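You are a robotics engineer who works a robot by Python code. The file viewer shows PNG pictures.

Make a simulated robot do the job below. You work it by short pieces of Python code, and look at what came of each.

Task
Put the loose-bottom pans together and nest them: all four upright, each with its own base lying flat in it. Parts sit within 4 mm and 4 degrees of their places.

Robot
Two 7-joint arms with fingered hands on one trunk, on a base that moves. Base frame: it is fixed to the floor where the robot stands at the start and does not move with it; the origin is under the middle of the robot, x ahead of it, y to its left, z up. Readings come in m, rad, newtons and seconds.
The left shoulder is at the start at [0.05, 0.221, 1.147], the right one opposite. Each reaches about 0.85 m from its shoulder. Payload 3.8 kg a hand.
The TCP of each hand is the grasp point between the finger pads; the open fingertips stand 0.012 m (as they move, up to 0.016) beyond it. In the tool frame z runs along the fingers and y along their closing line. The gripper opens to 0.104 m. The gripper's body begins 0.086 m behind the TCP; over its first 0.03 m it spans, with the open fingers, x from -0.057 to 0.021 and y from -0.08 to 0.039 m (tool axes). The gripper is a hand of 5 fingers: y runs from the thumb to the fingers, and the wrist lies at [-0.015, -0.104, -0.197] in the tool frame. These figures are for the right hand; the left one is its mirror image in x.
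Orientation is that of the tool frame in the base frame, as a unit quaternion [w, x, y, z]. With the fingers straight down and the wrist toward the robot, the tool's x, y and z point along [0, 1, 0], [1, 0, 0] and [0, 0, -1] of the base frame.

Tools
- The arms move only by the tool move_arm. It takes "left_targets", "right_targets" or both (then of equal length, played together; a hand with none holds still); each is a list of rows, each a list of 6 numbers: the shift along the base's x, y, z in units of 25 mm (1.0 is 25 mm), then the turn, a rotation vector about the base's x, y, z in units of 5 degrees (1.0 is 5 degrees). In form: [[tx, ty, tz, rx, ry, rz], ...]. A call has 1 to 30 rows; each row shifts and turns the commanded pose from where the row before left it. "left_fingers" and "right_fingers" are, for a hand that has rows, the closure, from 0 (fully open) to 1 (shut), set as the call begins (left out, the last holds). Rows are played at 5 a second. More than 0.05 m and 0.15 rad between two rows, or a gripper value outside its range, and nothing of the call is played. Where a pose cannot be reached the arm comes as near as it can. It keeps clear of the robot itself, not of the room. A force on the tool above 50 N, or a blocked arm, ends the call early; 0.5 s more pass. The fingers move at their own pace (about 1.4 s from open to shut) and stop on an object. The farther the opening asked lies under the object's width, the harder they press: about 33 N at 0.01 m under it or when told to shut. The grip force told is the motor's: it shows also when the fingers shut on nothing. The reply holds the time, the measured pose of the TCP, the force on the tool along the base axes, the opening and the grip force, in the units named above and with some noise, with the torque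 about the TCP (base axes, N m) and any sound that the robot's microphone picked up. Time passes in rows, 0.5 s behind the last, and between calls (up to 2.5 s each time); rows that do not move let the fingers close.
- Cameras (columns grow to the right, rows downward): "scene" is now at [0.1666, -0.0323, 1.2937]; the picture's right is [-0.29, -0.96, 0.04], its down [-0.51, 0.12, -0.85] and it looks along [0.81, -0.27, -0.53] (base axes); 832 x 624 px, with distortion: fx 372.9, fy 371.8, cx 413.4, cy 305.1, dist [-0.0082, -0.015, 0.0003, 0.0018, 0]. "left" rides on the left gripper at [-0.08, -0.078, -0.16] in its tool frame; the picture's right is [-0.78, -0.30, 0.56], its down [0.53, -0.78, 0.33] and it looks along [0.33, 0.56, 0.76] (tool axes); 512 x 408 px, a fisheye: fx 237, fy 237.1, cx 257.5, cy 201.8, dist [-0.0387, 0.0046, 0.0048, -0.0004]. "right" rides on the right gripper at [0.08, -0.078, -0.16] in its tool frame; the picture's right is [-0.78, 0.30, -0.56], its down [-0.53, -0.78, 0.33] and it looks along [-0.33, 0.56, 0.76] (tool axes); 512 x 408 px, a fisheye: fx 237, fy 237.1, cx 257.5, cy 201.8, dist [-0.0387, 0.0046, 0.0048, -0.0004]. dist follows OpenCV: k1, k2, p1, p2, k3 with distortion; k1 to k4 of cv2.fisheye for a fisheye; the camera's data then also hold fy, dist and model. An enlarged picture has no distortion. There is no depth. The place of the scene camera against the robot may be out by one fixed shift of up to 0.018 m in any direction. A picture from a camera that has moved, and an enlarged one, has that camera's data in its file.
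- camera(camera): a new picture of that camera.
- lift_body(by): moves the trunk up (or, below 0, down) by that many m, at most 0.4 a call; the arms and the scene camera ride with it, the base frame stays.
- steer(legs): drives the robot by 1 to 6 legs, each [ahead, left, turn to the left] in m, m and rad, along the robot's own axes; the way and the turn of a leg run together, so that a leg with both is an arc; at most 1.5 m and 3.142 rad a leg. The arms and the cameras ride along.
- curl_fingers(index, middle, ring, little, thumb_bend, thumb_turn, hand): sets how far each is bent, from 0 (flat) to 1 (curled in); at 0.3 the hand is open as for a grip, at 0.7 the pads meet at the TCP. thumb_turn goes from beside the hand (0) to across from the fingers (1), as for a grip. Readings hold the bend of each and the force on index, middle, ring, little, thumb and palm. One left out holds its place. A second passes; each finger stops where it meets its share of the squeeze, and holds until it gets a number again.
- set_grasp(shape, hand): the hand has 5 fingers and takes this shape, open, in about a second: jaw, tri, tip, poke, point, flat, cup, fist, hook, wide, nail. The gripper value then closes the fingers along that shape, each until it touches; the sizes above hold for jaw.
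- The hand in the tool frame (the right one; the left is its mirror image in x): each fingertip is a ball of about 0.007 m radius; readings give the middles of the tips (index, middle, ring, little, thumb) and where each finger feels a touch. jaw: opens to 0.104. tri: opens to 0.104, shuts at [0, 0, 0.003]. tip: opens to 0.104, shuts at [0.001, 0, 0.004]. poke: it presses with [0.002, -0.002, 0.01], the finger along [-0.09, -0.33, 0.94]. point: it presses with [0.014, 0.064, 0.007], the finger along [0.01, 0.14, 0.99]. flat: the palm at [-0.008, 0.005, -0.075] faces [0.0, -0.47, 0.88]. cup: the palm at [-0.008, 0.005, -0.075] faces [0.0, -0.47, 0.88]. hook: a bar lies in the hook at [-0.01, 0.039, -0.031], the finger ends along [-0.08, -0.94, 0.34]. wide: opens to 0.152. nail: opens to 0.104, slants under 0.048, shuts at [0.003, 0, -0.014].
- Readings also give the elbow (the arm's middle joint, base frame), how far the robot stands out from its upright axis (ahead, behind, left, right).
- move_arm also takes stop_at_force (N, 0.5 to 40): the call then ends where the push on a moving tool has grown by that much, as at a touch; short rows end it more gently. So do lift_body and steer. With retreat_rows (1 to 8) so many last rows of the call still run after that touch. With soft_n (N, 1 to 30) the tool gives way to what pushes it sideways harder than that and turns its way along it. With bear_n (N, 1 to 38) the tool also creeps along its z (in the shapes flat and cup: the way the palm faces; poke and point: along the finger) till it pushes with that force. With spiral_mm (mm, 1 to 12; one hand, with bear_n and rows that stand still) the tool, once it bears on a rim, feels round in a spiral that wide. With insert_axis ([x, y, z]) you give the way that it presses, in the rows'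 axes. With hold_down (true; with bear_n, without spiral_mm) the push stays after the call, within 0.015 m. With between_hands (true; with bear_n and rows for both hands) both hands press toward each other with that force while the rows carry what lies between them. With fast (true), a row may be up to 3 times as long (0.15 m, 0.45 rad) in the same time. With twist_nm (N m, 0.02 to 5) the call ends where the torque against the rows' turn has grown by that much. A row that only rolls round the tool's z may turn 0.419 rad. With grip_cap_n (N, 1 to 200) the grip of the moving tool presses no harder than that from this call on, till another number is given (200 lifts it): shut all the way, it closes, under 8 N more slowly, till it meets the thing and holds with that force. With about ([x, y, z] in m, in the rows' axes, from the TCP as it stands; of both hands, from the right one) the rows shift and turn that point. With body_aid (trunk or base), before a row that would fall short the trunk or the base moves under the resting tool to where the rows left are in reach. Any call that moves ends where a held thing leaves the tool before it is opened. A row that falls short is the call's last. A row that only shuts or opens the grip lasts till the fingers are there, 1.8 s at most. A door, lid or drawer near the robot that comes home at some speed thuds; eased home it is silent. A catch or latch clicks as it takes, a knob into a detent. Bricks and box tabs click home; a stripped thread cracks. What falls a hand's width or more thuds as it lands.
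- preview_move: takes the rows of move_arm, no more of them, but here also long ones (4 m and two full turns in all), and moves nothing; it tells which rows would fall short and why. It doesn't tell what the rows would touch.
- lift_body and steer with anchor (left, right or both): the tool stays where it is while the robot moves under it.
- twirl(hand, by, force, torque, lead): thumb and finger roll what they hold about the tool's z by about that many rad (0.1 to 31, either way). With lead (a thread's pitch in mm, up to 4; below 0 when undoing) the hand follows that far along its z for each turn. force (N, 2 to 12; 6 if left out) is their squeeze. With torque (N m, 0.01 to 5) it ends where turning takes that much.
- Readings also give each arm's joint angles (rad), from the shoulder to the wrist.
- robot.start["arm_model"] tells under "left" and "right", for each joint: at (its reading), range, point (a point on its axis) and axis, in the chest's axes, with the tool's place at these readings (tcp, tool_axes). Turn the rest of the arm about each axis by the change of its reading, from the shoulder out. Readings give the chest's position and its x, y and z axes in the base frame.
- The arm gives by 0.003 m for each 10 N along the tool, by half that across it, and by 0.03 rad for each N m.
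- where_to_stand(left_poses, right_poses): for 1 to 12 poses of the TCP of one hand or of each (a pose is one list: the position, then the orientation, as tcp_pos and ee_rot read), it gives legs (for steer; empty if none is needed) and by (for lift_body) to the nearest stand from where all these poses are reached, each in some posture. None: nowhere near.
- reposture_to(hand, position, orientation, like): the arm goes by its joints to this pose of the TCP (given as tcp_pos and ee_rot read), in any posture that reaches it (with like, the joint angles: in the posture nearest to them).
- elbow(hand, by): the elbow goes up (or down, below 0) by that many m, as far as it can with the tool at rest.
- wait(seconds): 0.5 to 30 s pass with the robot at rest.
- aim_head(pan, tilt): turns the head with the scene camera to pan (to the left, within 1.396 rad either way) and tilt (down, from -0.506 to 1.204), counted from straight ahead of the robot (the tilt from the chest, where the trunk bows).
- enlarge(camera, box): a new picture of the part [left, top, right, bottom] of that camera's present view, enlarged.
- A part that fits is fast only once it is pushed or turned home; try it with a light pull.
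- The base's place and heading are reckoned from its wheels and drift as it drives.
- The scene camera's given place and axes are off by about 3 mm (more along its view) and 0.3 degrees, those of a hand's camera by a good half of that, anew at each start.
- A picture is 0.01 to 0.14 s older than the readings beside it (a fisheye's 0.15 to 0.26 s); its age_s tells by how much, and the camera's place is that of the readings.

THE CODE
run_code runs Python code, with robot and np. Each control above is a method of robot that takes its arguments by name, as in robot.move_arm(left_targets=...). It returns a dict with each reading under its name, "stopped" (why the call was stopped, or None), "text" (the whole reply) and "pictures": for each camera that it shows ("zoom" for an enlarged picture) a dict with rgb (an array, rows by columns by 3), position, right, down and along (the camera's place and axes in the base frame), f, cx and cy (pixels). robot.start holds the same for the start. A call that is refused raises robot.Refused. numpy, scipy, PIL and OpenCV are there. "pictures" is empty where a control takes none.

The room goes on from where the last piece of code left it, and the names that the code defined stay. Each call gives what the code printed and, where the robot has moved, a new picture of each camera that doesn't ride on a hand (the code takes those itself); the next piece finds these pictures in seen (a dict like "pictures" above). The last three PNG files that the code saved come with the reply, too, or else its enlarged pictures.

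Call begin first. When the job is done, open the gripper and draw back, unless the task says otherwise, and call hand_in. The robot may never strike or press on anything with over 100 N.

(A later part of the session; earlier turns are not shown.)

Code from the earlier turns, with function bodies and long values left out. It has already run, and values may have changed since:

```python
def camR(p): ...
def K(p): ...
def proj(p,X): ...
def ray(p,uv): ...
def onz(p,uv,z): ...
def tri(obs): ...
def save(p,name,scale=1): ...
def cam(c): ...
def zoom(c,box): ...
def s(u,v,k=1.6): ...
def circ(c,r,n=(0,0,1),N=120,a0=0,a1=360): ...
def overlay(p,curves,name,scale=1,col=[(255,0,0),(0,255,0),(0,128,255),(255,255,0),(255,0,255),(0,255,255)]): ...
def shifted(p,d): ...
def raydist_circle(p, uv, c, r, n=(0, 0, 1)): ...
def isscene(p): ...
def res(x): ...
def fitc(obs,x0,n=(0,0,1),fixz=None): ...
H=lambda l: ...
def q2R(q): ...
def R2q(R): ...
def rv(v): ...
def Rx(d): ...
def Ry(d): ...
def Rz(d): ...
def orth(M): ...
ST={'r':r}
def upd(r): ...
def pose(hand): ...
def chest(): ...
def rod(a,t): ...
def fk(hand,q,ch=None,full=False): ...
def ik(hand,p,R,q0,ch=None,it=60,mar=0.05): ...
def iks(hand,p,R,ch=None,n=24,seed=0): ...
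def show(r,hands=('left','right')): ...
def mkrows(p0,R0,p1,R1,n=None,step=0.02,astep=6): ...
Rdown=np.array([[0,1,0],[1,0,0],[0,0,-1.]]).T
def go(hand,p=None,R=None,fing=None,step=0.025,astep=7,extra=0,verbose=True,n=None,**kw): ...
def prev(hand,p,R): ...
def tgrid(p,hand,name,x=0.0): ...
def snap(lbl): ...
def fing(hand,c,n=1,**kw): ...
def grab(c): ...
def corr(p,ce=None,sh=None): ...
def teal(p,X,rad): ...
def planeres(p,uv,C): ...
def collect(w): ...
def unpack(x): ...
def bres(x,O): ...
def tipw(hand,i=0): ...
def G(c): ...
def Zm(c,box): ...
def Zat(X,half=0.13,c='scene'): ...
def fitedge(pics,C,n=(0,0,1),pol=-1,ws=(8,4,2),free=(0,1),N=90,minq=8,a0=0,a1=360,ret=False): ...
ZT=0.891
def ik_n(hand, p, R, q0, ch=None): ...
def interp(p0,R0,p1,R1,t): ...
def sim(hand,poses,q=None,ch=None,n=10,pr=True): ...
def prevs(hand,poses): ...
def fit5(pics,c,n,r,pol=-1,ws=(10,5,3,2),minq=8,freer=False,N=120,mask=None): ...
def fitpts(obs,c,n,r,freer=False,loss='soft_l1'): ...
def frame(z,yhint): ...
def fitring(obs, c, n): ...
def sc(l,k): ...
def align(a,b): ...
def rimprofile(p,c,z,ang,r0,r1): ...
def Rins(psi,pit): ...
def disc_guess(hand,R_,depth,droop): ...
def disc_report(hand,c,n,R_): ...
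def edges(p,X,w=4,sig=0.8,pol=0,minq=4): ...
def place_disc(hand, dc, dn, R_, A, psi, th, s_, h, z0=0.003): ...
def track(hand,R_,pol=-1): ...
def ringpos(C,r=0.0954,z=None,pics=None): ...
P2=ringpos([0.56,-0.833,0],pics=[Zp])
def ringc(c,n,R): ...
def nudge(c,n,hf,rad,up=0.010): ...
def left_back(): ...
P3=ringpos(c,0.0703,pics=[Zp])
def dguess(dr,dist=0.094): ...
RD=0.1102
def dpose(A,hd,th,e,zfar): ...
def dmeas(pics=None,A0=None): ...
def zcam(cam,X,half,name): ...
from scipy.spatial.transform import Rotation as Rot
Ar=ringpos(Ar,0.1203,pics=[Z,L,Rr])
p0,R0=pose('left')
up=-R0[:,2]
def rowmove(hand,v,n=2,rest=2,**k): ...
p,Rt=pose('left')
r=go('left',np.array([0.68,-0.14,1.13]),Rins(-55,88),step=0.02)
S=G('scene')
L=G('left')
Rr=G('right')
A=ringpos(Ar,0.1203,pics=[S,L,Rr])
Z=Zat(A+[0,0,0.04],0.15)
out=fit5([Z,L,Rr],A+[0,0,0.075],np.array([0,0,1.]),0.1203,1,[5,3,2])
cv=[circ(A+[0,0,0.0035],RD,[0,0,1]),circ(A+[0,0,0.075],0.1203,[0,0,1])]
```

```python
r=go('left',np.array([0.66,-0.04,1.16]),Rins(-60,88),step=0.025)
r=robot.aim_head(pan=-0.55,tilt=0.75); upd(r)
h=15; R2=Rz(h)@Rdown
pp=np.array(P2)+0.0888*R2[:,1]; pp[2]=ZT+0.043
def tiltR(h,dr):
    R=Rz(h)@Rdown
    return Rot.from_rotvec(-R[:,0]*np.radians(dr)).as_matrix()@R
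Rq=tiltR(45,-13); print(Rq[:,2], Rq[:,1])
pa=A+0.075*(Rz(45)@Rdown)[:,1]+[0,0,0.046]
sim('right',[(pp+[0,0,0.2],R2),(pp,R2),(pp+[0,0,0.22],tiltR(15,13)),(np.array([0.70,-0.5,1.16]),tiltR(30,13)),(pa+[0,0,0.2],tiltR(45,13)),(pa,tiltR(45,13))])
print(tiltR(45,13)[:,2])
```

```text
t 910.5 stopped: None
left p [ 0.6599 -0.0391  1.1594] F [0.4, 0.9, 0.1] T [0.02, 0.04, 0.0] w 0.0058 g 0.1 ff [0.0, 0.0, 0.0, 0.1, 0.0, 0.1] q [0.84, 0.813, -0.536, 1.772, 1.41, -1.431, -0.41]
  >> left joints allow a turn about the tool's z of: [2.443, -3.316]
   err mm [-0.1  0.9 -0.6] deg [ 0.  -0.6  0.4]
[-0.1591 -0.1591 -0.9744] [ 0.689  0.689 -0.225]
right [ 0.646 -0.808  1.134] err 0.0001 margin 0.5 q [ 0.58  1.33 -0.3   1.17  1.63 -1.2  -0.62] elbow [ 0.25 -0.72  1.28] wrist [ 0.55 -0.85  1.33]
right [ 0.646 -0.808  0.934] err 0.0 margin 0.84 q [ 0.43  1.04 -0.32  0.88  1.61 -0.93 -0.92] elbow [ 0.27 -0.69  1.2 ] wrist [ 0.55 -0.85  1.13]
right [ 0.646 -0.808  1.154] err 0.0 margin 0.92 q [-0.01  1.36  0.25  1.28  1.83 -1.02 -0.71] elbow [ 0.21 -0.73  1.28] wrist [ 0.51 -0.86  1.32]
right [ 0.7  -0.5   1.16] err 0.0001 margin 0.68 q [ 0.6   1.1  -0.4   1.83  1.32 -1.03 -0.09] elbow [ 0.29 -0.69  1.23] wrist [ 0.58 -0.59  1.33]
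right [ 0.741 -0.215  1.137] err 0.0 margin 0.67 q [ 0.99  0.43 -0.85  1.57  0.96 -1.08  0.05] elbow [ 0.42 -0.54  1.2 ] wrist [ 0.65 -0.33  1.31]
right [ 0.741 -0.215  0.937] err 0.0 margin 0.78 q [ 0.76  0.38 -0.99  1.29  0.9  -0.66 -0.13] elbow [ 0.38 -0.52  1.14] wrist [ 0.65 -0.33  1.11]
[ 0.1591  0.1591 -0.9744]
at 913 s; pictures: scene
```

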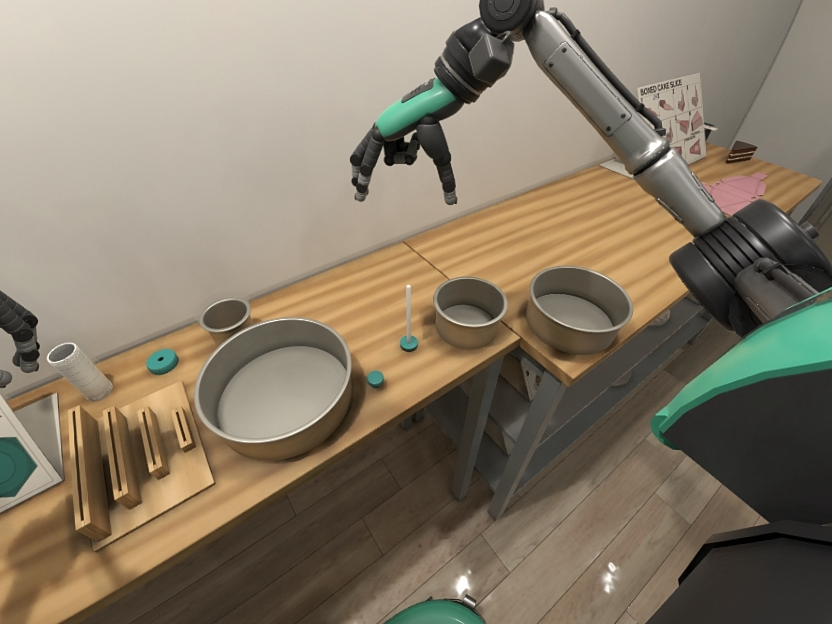

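```python
r=go('right',np.array([0.65,-0.70,1.18]),Rz(25)@Rdown,fing=0.6,step=0.025)
r=go('right',pp+[0,0,0.10],R2,step=0.02)
robot.wait(seconds=0.5)
S=G('scene'); Rr=G('right')
P2=ringpos(P2,0.0954,pics=[S,Rr]); print(P2)
P3=ringpos(P3,0.0703,pics=[S,Rr]); print(P3)
overlay(Rr,[circ(P2+[0,0,0.075],0.0954,[0,0,1]),circ(P2+[0,0,0.0035],0.0855,[0,0,1]),circ(P3+[0,0,0.075],0.0703,[0,0,1])],'r.png',2)
print(ST['r']['right_fingertips'])
```

```text
t 917.2 stopped: None
right p [ 0.6492 -0.7002  1.1784] F [0.0, 0.4, -0.1] T [0.0, -0.01, -0.02] w 0.0405 g 0.1 ff [0.0, 0.2, 0.0, 0.0, 0.0, 0.0] q [0.527, 1.288, -0.152, 1.487, 1.567, -1.337, -0.457]
  >> right joints allow a turn about the tool's z of: [1.92, -1.047]
   err mm [-0.8 -0.2 -1.6] deg [0.4 0.  0.2]
t 919.7 stopped: None
right p [ 0.6462 -0.8078  1.0364] F [-0.2, 0.2, -0.2] T [-0.01, 0.03, 0.02] w 0.0405 g 0.1 ff [0.0, 0.0, 0.0, 0.0, 0.1, 0.0] q [0.377, 1.176, -0.162, 1.107, 1.545, -1.096, -0.717]
  >> right joints allow a turn about the tool's z of: [2.618, -0.524]
   err mm [0.5 0.2 2.4] deg [-0.   0.3  0.1]
ring [ 0.5605 -0.83    0.966   0.0954] 0.42 81
[ 0.5605 -0.83    0.891 ]
ring [ 0.6616 -0.6395  0.966   0.0703] 0.37 100
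[ 0.6616 -0.6395  0.891 ]
[[0.0093, 0.027, 0.004], [-0.0086, 0.0282, 0.0042], [-0.0246, -0.0064, -0.056], [-0.0367, -0.0077, -0.0623], [0.0002, -0.0274, 0.0027]]
at 920 s; pictures: scene, r.png
```

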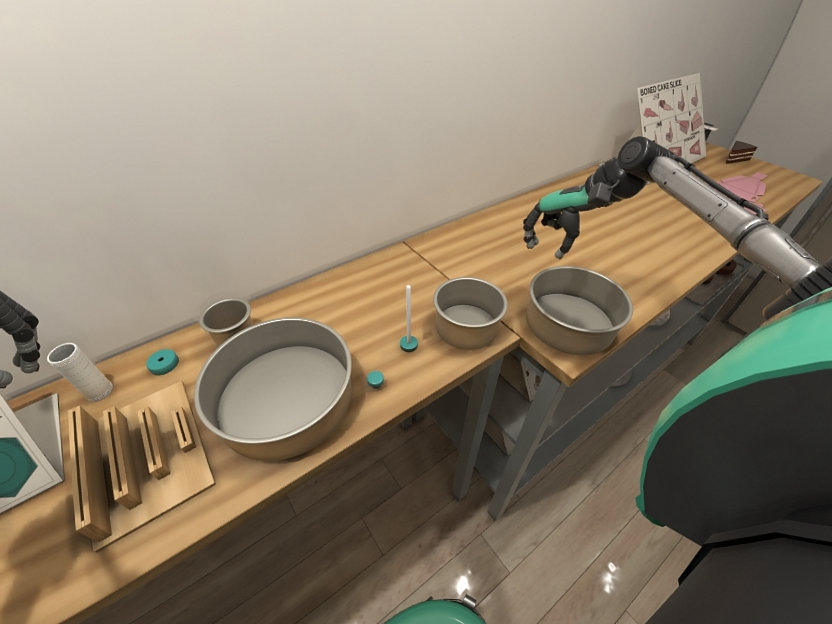

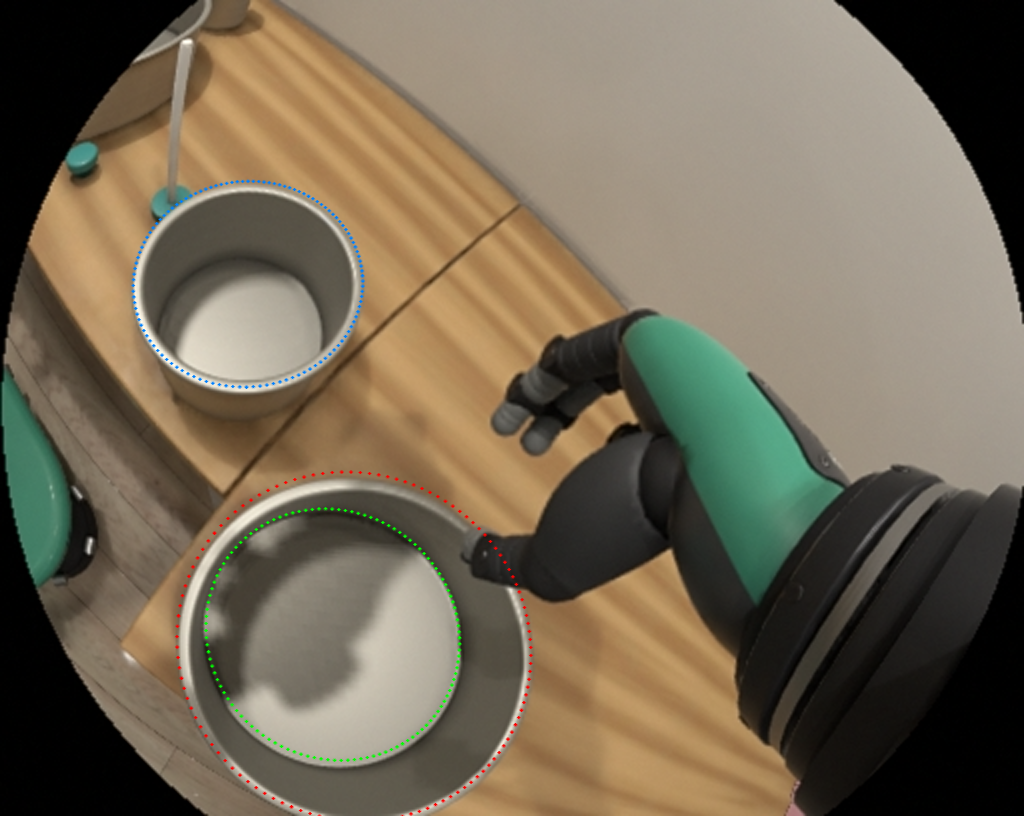

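```python
Rr=G('right')
out=fitedge([Rr],[P2[0],P2[1],ZT+0.075,0.0954],pol=1,ws=[8,4,2],free=[0,1]); print(out)
P2b=np.array([out[0][0],out[0][1],ZT]) if isinstance(out,tuple) else np.array([out[0],out[1],ZT])
print(P2b)
Pm=(P2+2*P2b)/3
pp=Pm+0.0888*R2[:,1]; pp[2]=ZT+0.0505
r=go('right',pp+[0,0,0.05],R2,step=0.012)
r=go('right',pp,R2,step=0.005,stop_at_force=4)
if r['stopped'] is None:
    r=fing('right',1.0,6); show(r,['right'])
    r=go('right',pp+[0,0,0.07],R2,step=0.005)
    r=robot.wait(seconds=1.0); upd(r); show(r,['right']); print(r['right_touch'])
    S=G('scene'); Rr=G('right'); L=G('left')
    p,Rt=pose('right')
    def pguess(rw,dep,dr,yaw=0):
        p,Rt=pose('right'); Q=Rt@Rz(yaw)@Rx(-dr)
        return p+Q@np.array([0,-rw,-dep]), -Q[:,2]
    for dr in (10,16,22):
        c0,n0=pguess(0.0888,0.0245,dr)
        out=fit5([S,Rr],c0,n0,0.0954,1,[10,6,3,2]); print(dr,n0,out,np.degrees(np.arccos(out[1][2])))
    save(Rr,'r.png',2); save(S,'s.png',1.5)
```

```text
(array([ 0.558 , -0.8328,  0.966 ,  0.0954]), 0.79, 70)
[ 0.558  -0.8328  0.891 ]
t 921.5 stopped: None
right p [ 0.6435 -0.8066  0.9906] F [0.6, 0.6, -0.9] T [0.01, 0.01, -0.03] w 0.0405 g 0.1 ff [0.0, 0.0, 0.0, 0.0, 0.0, 0.0] q [0.333, 1.114, -0.159, 1.051, 1.541, -1.019, -0.785]
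  >> right joints allow a turn about the tool's z of: [2.618, -0.524]
   err mm [-1.1  2.3 -0.9] deg [ 0.  -0.3 -0.5]
t 924.0 stopped: None
right p [ 0.6461 -0.81    0.9411] F [-0.2, -0.3, 0.5] T [0.01, -0.01, -0.01] w 0.0405 g 0.1 ff [0.0, 0.0, 0.0, 0.0, 0.1, 0.0] q [0.407, 1.011, -0.195, 0.888, 1.513, -0.993, -0.916]
  >> right joints allow a turn about the tool's z of: [2.443, -0.349]
   err mm [ 1.5 -1.1 -0.4] deg [0.  0.  0.1]
t 927.3 stopped: None
right p [ 0.6462 -0.81    0.9412] F [-0.2, 1.0, -0.3] T [0.05, -0.01, -0.02] w 0.0 g 33.2 ff [17.8, 12.4, 0.0, 0.0, 31.0, 0.0] q [0.407, 1.011, -0.194, 0.89, 1.515, -0.993, -0.916]
  >> right joints allow a turn about the tool's z of: [2.443, -0.349]
t 931.4 stopped: None
right p [ 0.6449 -0.8084  1.011 ] F [-0.6, -0.9, -3.0] T [0.08, -0.23, 0.02] w 0.0 g 33.1 ff [16.8, 16.1, 0.1, 0.0, 33.6, 0.1] q [0.353, 1.162, -0.176, 1.082, 1.571, -1.052, -0.757]
  >> right joints allow a turn about the tool's z of: [2.618, -0.524]
   err mm [ 0.3  0.5 -0.5] deg [ 0.1 -0.1  0.1]
t 932.4 stopped: None
right p [ 0.6448 -0.8083  1.0107] F [0.0, 0.0, -2.7] T [0.11, -0.24, 0.01] w 0.0 g 33.0 ff [18.2, 15.7, 0.0, 0.0, 34.5, 0.1] q [0.353, 1.162, -0.176, 1.08, 1.571, -1.052, -0.757]
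[[0.0081, -0.0012, 0.0043], [-0.0071, -0.0007, 0.0074], None, None, [0.0002, -0.0031, 0.002]]
10 [-0.1688 -0.0468  0.9845] (array([ 0.5562, -0.8325,  1.0219]), array([-0.1949, -0.0658,  0.9786]), 0.0954, 0.45, 124) 11.87442531965013
16 [-0.2673 -0.0734  0.9608] (array([ 0.5586, -0.8393,  1.0159]), array([-0.1825, -0.0598,  0.9814]), 0.0954, 0.43, 150) 11.071918484961165
22 [-0.3628 -0.0991  0.9266] (array([ 0.5585, -0.8393,  1.0159]), array([-0.1817, -0.0597,  0.9815]), 0.0954, 0.46, 150) 11.026244221460585
at 932 s; pictures: scene, r.png, s.png
```

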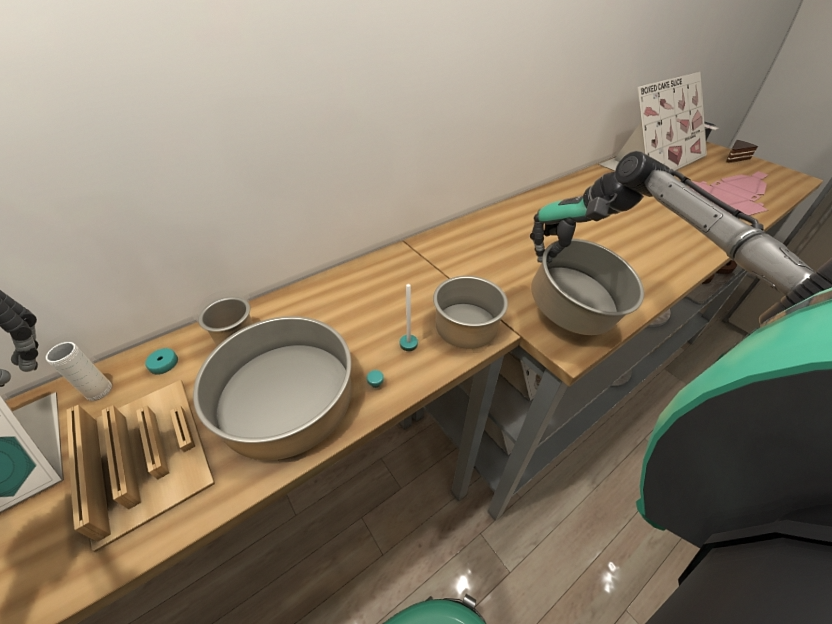

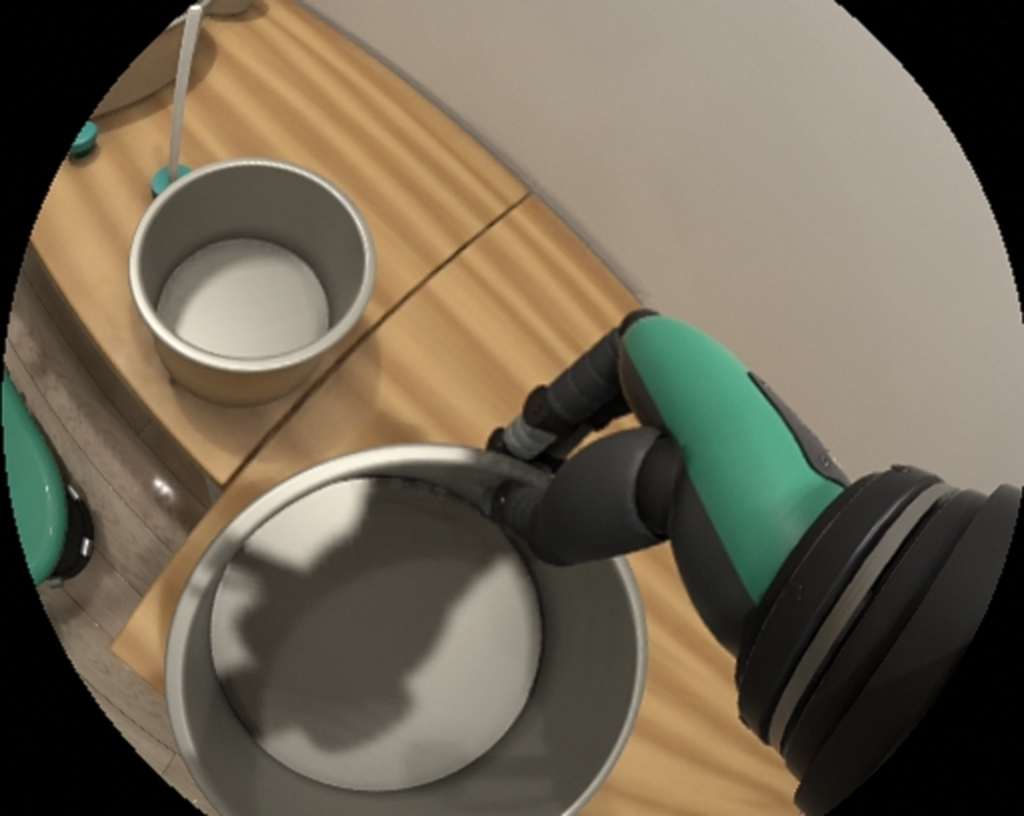

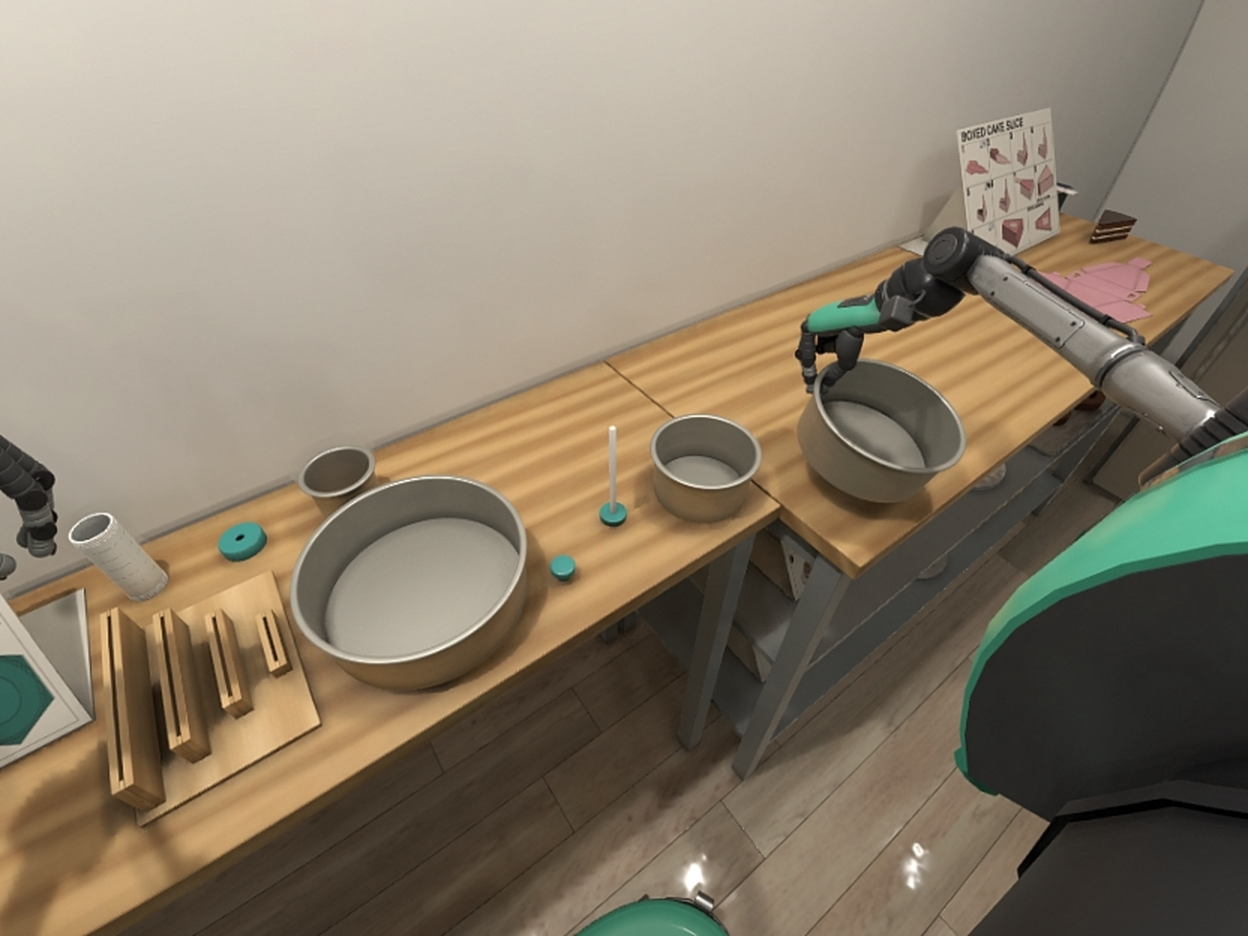

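```python
R45=Rz(45)@Rdown; y45=R45[:,1]; x45=R45[:,0]
pa=A+0.077*y45
r=go('right',np.array([0.67,-0.79,1.18]),R2,step=0.015)
r=robot.aim_head(pan=-0.1,tilt=0.78); upd(r)
r=go('right',np.array([0.74,-0.45,1.185]),Rz(32)@Rdown,step=0.018)
r=go('right',np.array([pa[0],pa[1],1.18]),R45,step=0.018)
r=go('right',np.array([pa[0],pa[1],1.08]),R45,step=0.012)
robot.wait(seconds=0.7)
S=G('scene'); Rr=G('right'); L=G('left')
for dr in (10,14):
    c0,n0=pguess(0.0888,0.0245,dr,0)
    out=fit5([S,Rr,L],c0,n0,0.0954,1,[8,5,3,2]); print(dr,out,np.degrees(np.arccos(out[1][2])))
c,n=out[:2]; p,Rt=pose('right'); print('tool',Rt.T@(c-p),Rt.T@n)
cv=[circ(c,0.0954,n),circ(A+[0,0,0.075],0.1203,[0,0,1])]
overlay(Rr,cv,'r.png',2); overlay(S,cv,'s.png',1.5); overlay(L,cv,'l.png',2)
```

```text
t 935.2 stopped: None
right p [ 0.6687 -0.7909  1.183 ] F [0.6, -0.5, -2.8] T [0.11, -0.23, 0.01] w 0.0 g 33.2 ff [18.2, 15.4, 0.1, 0.0, 33.8, 0.0] q [0.824, 1.187, -0.269, 1.133, 1.391, -1.412, -0.552]
  >> right joints allow a turn about the tool's z of: [2.094, -0.524]
   err mm [-1.3 -0.9  3. ] deg [-0.3  0.5 -0. ]
t 941.1 stopped: None
right p [ 0.7405 -0.448   1.1824] F [0.7, 0.3, -3.2] T [0.11, -0.21, 0.03] w 0.0 g 32.4 ff [19.1, 14.6, 0.0, 0.0, 34.0, 0.0] q [0.993, 0.733, -0.562, 1.553, 1.117, -1.447, -0.075]
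  >> right joints allow a turn about the tool's z of: [2.793, -1.396]
   err mm [ 0.5  2.  -2.6] deg [-0.1 -0.1 -0.4]
t 944.5 stopped: None
right p [ 0.7431 -0.2148  1.1804] F [0.4, -0.1, -3.9] T [0.21, -0.18, 0.01] w 0.0 g 32.8 ff [19.2, 14.3, 0.0, 0.0, 33.9, 0.0] q [1.166, 0.269, -0.801, 1.374, 0.977, -1.414, 0.009]
  >> right joints allow a turn about the tool's z of: [2.094, -1.047]
   err mm [ 1.1 -1.3  0.4] deg [ 0.4 -0.2  0.1]
t 946.7 stopped: None
right p [ 0.7421 -0.2132  1.0803] F [0.6, -0.1, -2.8] T [0.22, -0.18, 0.01] w 0.0 g 33.7 ff [20.1, 14.2, 0.0, 0.0, 34.4, 0.0] q [1.002, 0.284, -0.855, 1.361, 0.901, -1.251, -0.028]
  >> right joints allow a turn about the tool's z of: [2.094, -1.047]
   err mm [0.1 0.3 0.3] deg [-0.1  0.3  0.1]
10 (array([ 0.6843, -0.2867,  1.084 ]), array([-0.128 , -0.1437,  0.9813]), 0.0954, 0.4, 220) 11.095894647401133
14 (array([ 0.6843, -0.2867,  1.084 ]), array([-0.1277, -0.1438,  0.9813]), 0.0954, 0.42, 220) 11.084792597848667
tool [-0.011  -0.0929 -0.0033] [-0.009  -0.1971 -0.9803]
at 947 s; pictures: scene, r.png, s.png, l.png
```

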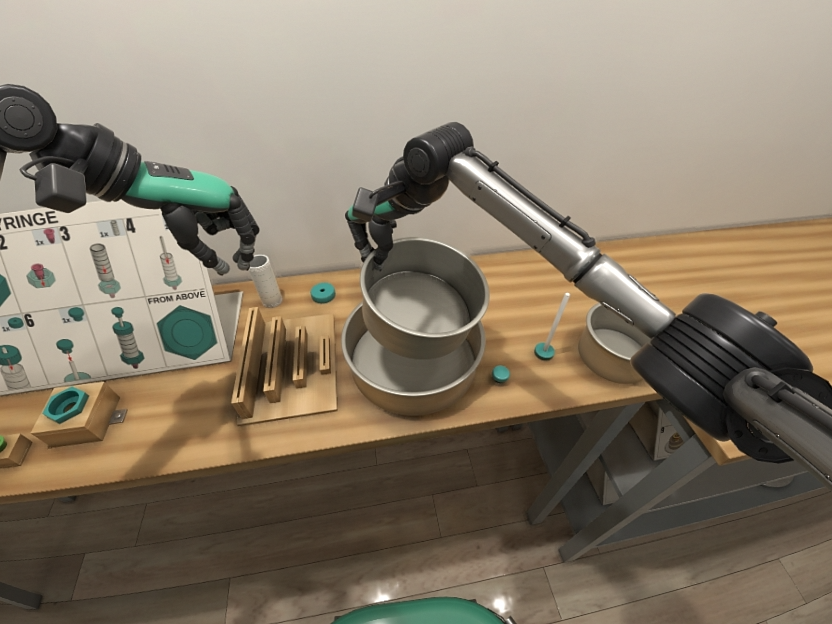

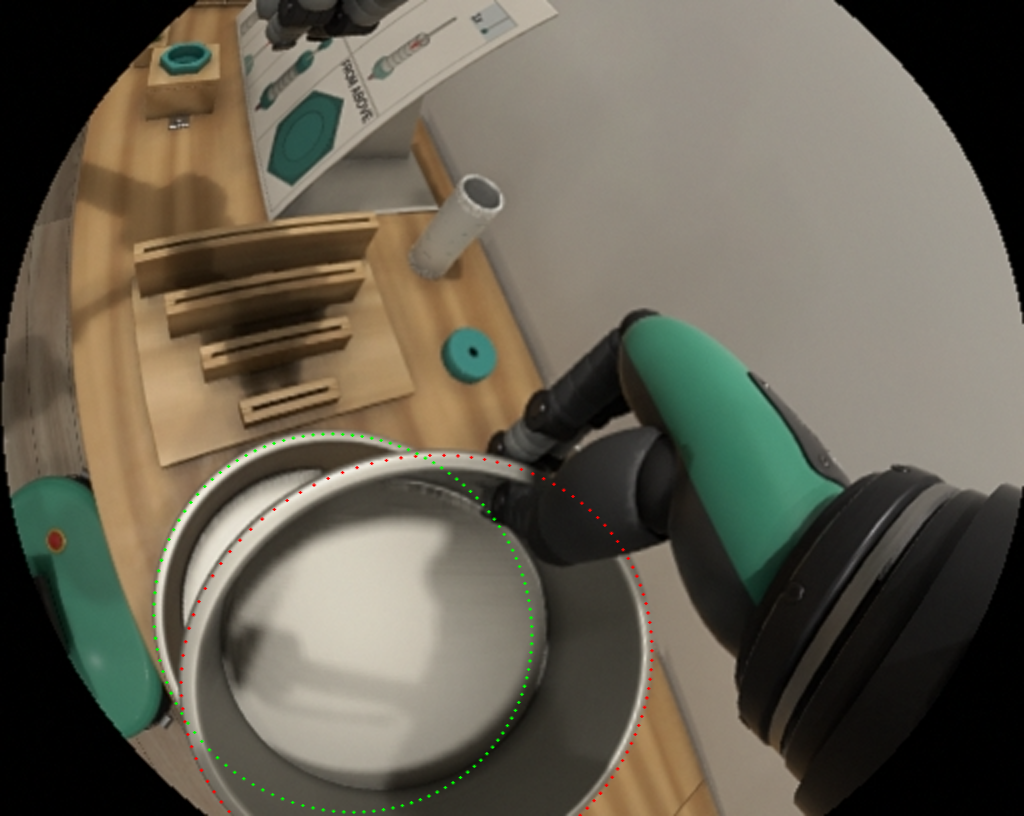

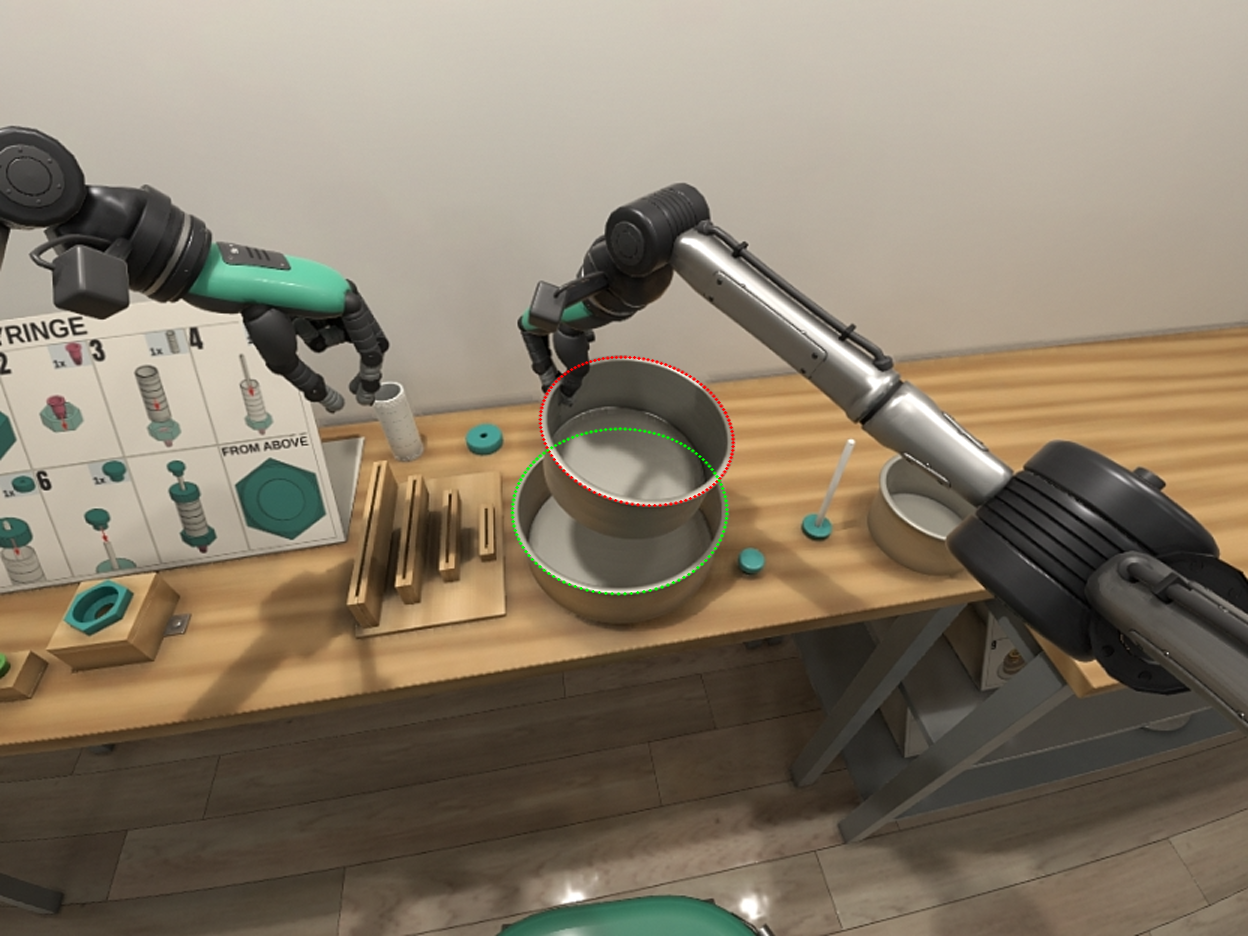

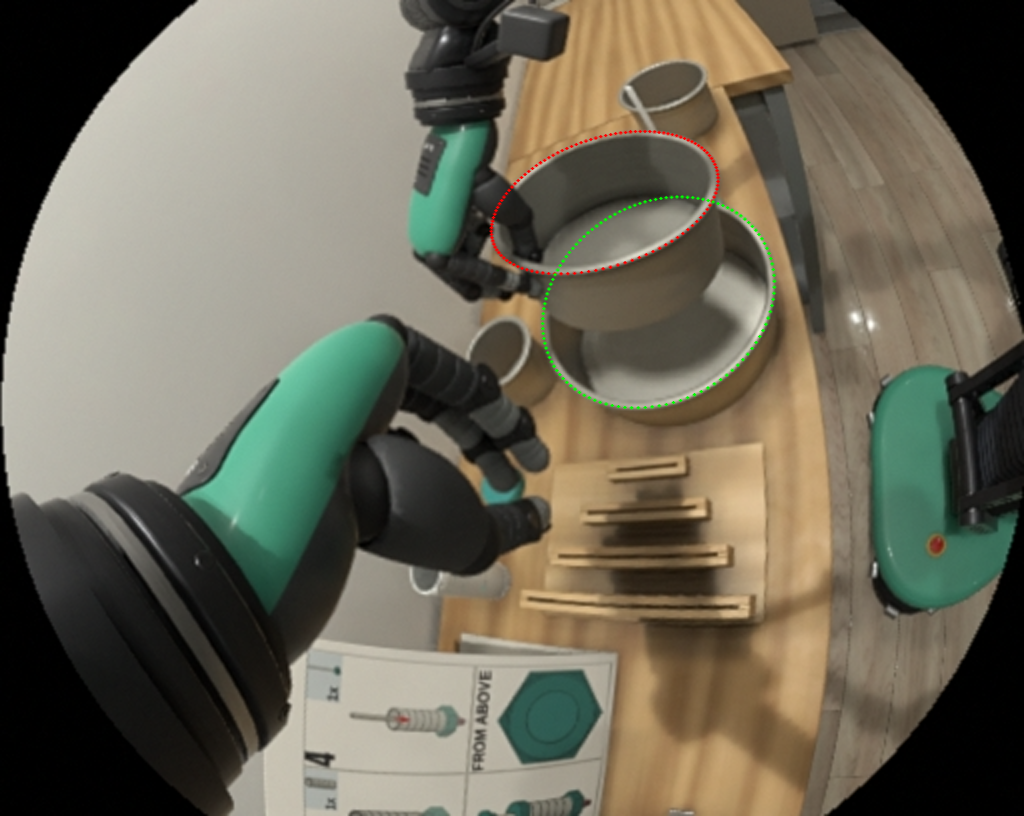

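```python
p,Rt=pose('right')
u2=(p-c)*[1,1,0]; u2/=np.linalg.norm(u2); print(u2)
pa=A+0.078*u2
r=go('right',np.array([pa[0],pa[1],1.06]),R45,step=0.006)
r=go('right',np.array([pa[0],pa[1],0.995]),R45,step=0.005,stop_at_force=4)
robot.wait(seconds=0.6)
S=G('scene'); Rr=G('right'); L=G('left')
c0,n0=pguess(0.0888,0.0245,11,-6.8)
p,Rt=pose('right'); c0=p+Rt@np.array([-0.011,-0.0929,-0.0033]); n0=Rt@np.array([-0.009,-0.1971,-0.9803])
out=fit5([S,Rr,L],c0,n0,0.0954,1,[4,3,2]); print(out,np.degrees(np.arccos(out[1][2])))
c,n=out[:2]
A_=ringpos(A,0.1203,pics=[S,Rr,L])
print('offset',(c-A_)@u2,(c-A_)@np.array([-u2[1],u2[0],0]))
cv=[circ(c,0.0954,n),circ(A+[0,0,0.075],0.1203,[0,0,1])]
overlay(Rr,cv,'r.png',2); zcam('left',A+[0,0,0.06],75,'z.png'); zcam('scene',A+[0,0,0.06],90,'z2.png');
```

```text
[ 0.6183  0.7859 -0.    ]
t 948.6 stopped: None
right p [ 0.7349 -0.2078  1.0585] F [0.2, 0.1, -2.2] T [0.21, -0.21, 0.03] w 0.0 g 32.8 ff [19.7, 14.3, 0.0, 0.0, 34.3, 0.0] q [0.972, 0.291, -0.892, 1.375, 0.881, -1.208, -0.005]
  >> right joints allow a turn about the tool's z of: [2.094, -1.047]
   err mm [-0.8 -1.1 -1.5] deg [-0.4  0.   0.1]
t 951.6 stopped: None
right p [ 0.736  -0.2061  0.995 ] F [-0.8, 0.5, -2.9] T [0.23, -0.16, -0.01] w 0.0 g 33.0 ff [20.0, 13.8, 0.0, 0.0, 34.3, 0.0] q [0.89, 0.274, -0.918, 1.293, 0.845, -1.075, -0.056]
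  >> right joints allow a turn about the tool's z of: [1.92, -0.873]
   err mm [0.3 0.6 0. ] deg [ 0.1 -0.   0.1]
(array([ 0.6784, -0.2795,  1.    ]), array([-0.1264, -0.1435,  0.9816]), 0.0954, 0.45, 259) 11.02231766664771
ring [ 0.6878 -0.268   0.966   0.1203] 0.45 135
offset -0.014863705099048392 0.00025002275390844167
at 952 s; pictures: scene, r.png, z.png, z2.png
```

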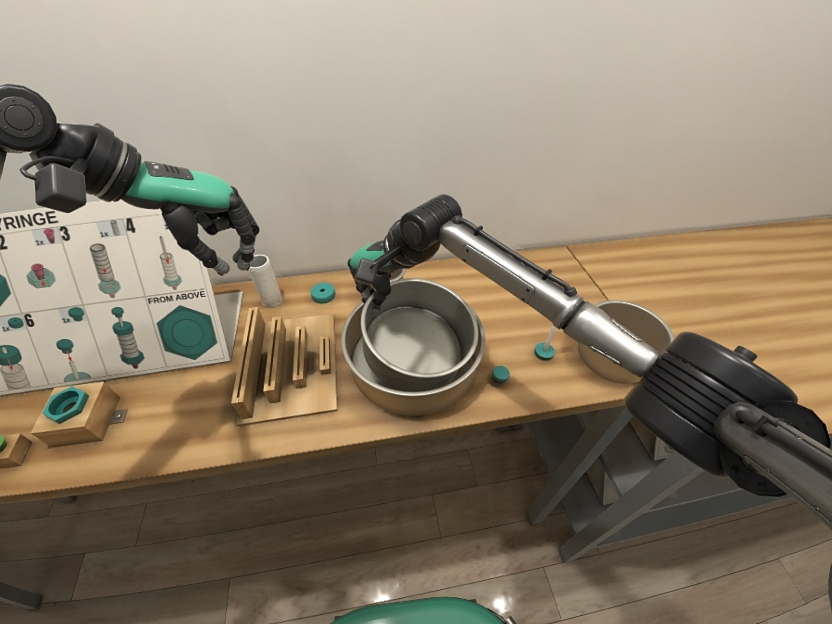

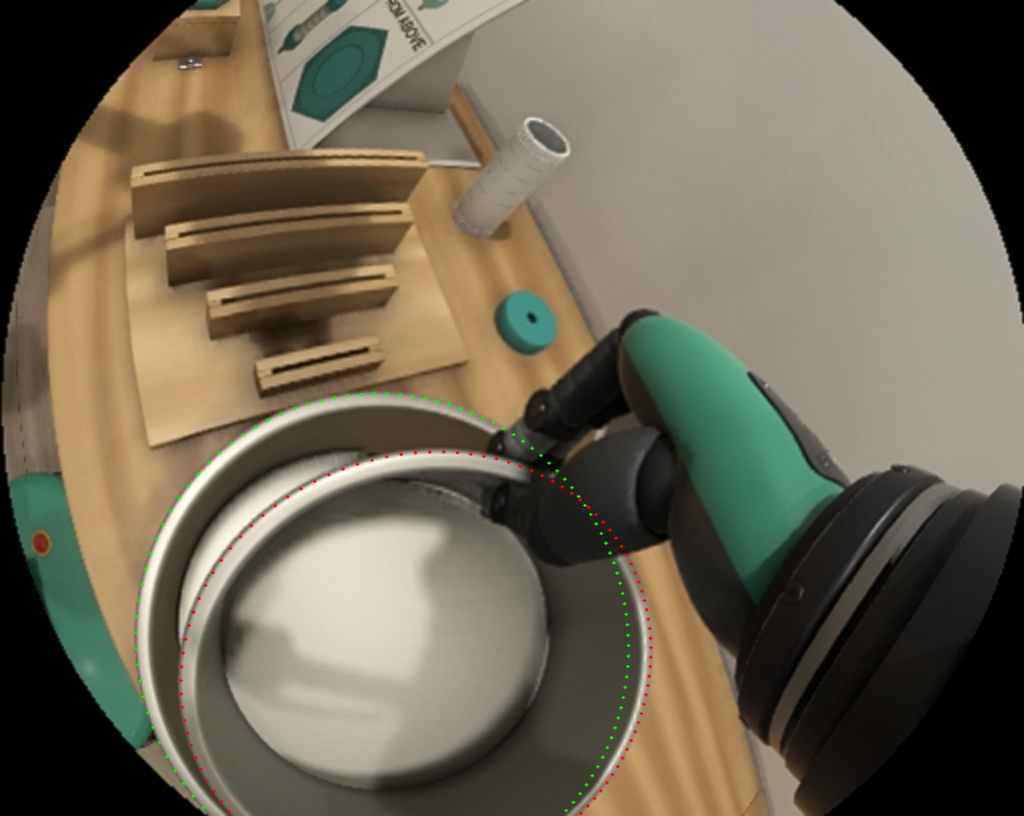

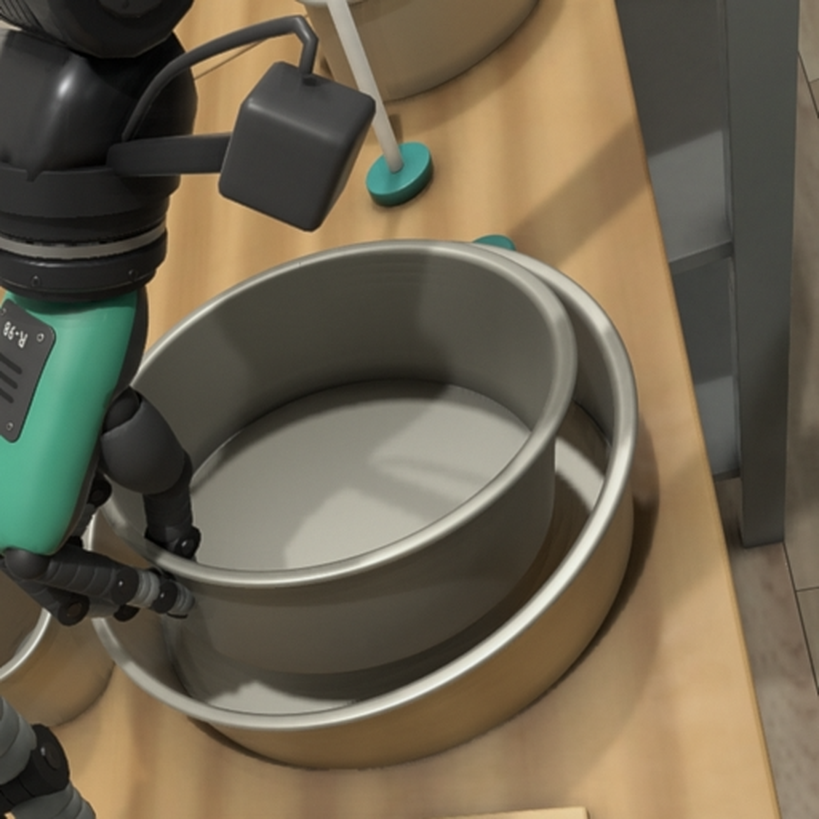

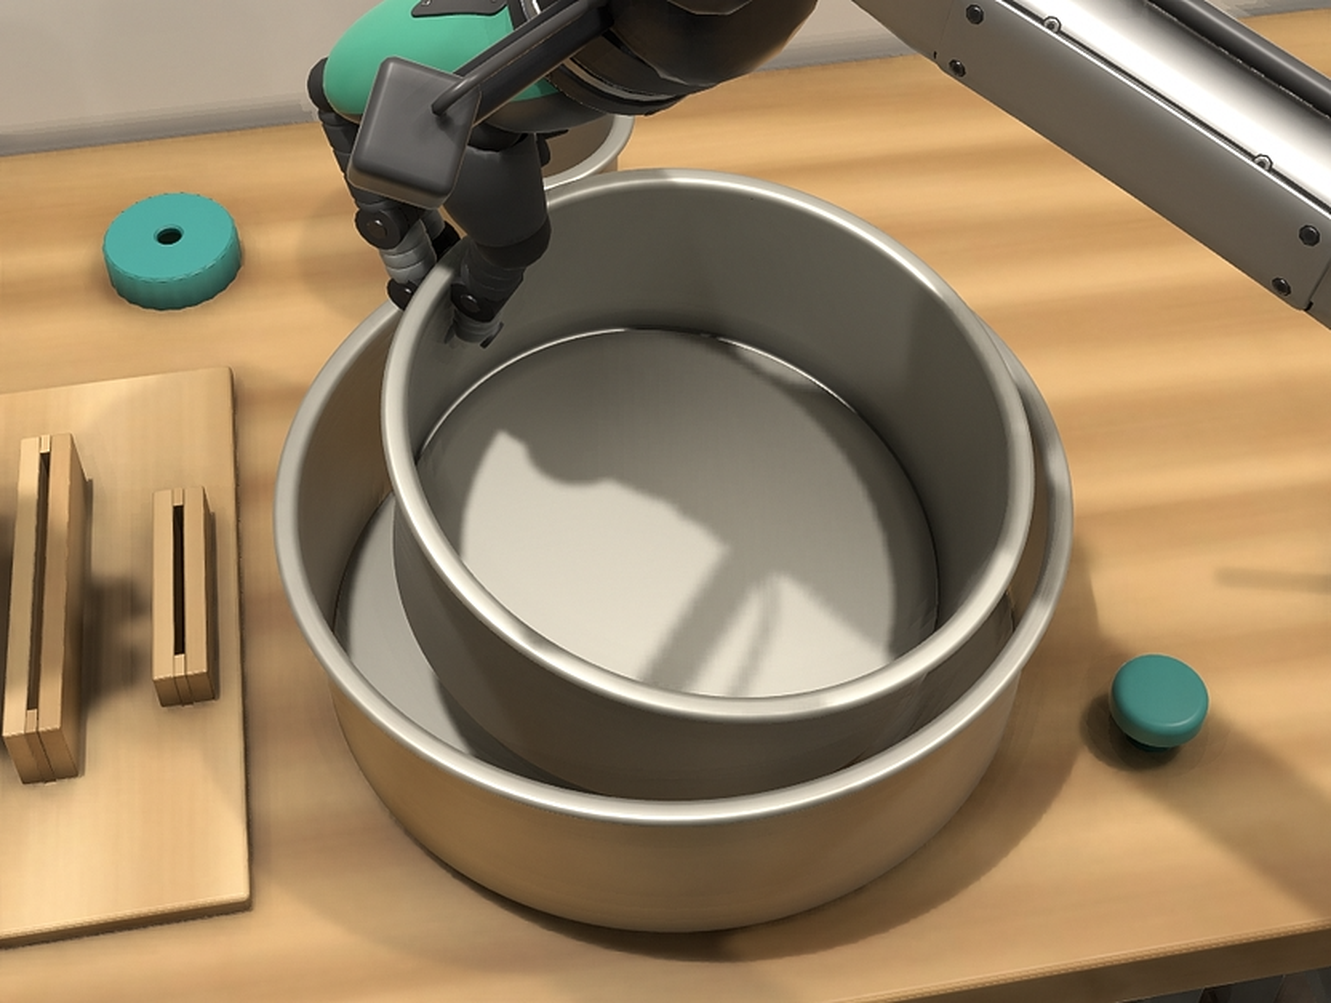

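```python
r=go('right',np.array([pa[0],pa[1],0.952]),R45,step=0.002,stop_at_force=7)
r=robot.wait(seconds=0.6); upd(r); show(r,['right']); print(r.get('right_touch'))
S=G('scene'); Rr=G('right'); L=G('left')
out=fit5([S,Rr,L],A-0.011*u2+[0,0,0.081],np.array([0,0,1.])-0.04*u2,0.0954,1,[4,3,2]); print(out,np.degrees(np.arccos(out[1][2])))
c,n=out[:2]
A_=ringpos(A,0.1203,pics=[S,Rr,L])
print('offset',(c-A_)@u2,(c-A_)@np.array([-u2[1],u2[0],0]))
zcam('left',A+0.06*u2+[0,0,0.06],55,'z.png'); zcam('scene',A+[0,0,0.06],90,'z2.png');
```

```text
t 957.0 stopped: None
right p [ 0.7364 -0.205   0.9521] F [0.3, 0.6, -1.2] T [0.04, -0.04, 0.03] w 0.0 g 33.1 ff [19.0, 12.9, 0.0, 0.0, 31.4, 0.1] q [0.843, 0.248, -0.935, 1.21, 0.827, -0.986, -0.099]
  >> right joints allow a turn about the tool's z of: [1.92, -0.873]
   err mm [0.7 1.7 0.1] deg [-0.1  0.   0.1]
t 957.6 stopped: None
right p [ 0.7365 -0.205   0.9524] F [0.4, -0.1, -1.2] T [0.01, 0.02, -0.02] w 0.0 g 32.6 ff [18.9, 12.8, 0.0, 0.1, 31.5, 0.0] q [0.843, 0.248, -0.935, 1.21, 0.827, -0.986, -0.098]
[[0.0066, -0.0026, 0.0034], [-0.0089, 0.0002, 0.0029], None, None, [-0.0008, -0.0035, 0.0015]]
(array([ 0.6804, -0.2779,  0.9731]), array([-0.0433, -0.0216,  0.9988]), 0.0954, 0.41, 254) 2.7729126239578026
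ring [ 0.6874 -0.2681  0.966   0.1203] 0.42 148
offset -0.012034201473653021 -0.0004958724399396403
at 958 s; pictures: scene, z.png, z2.png
```

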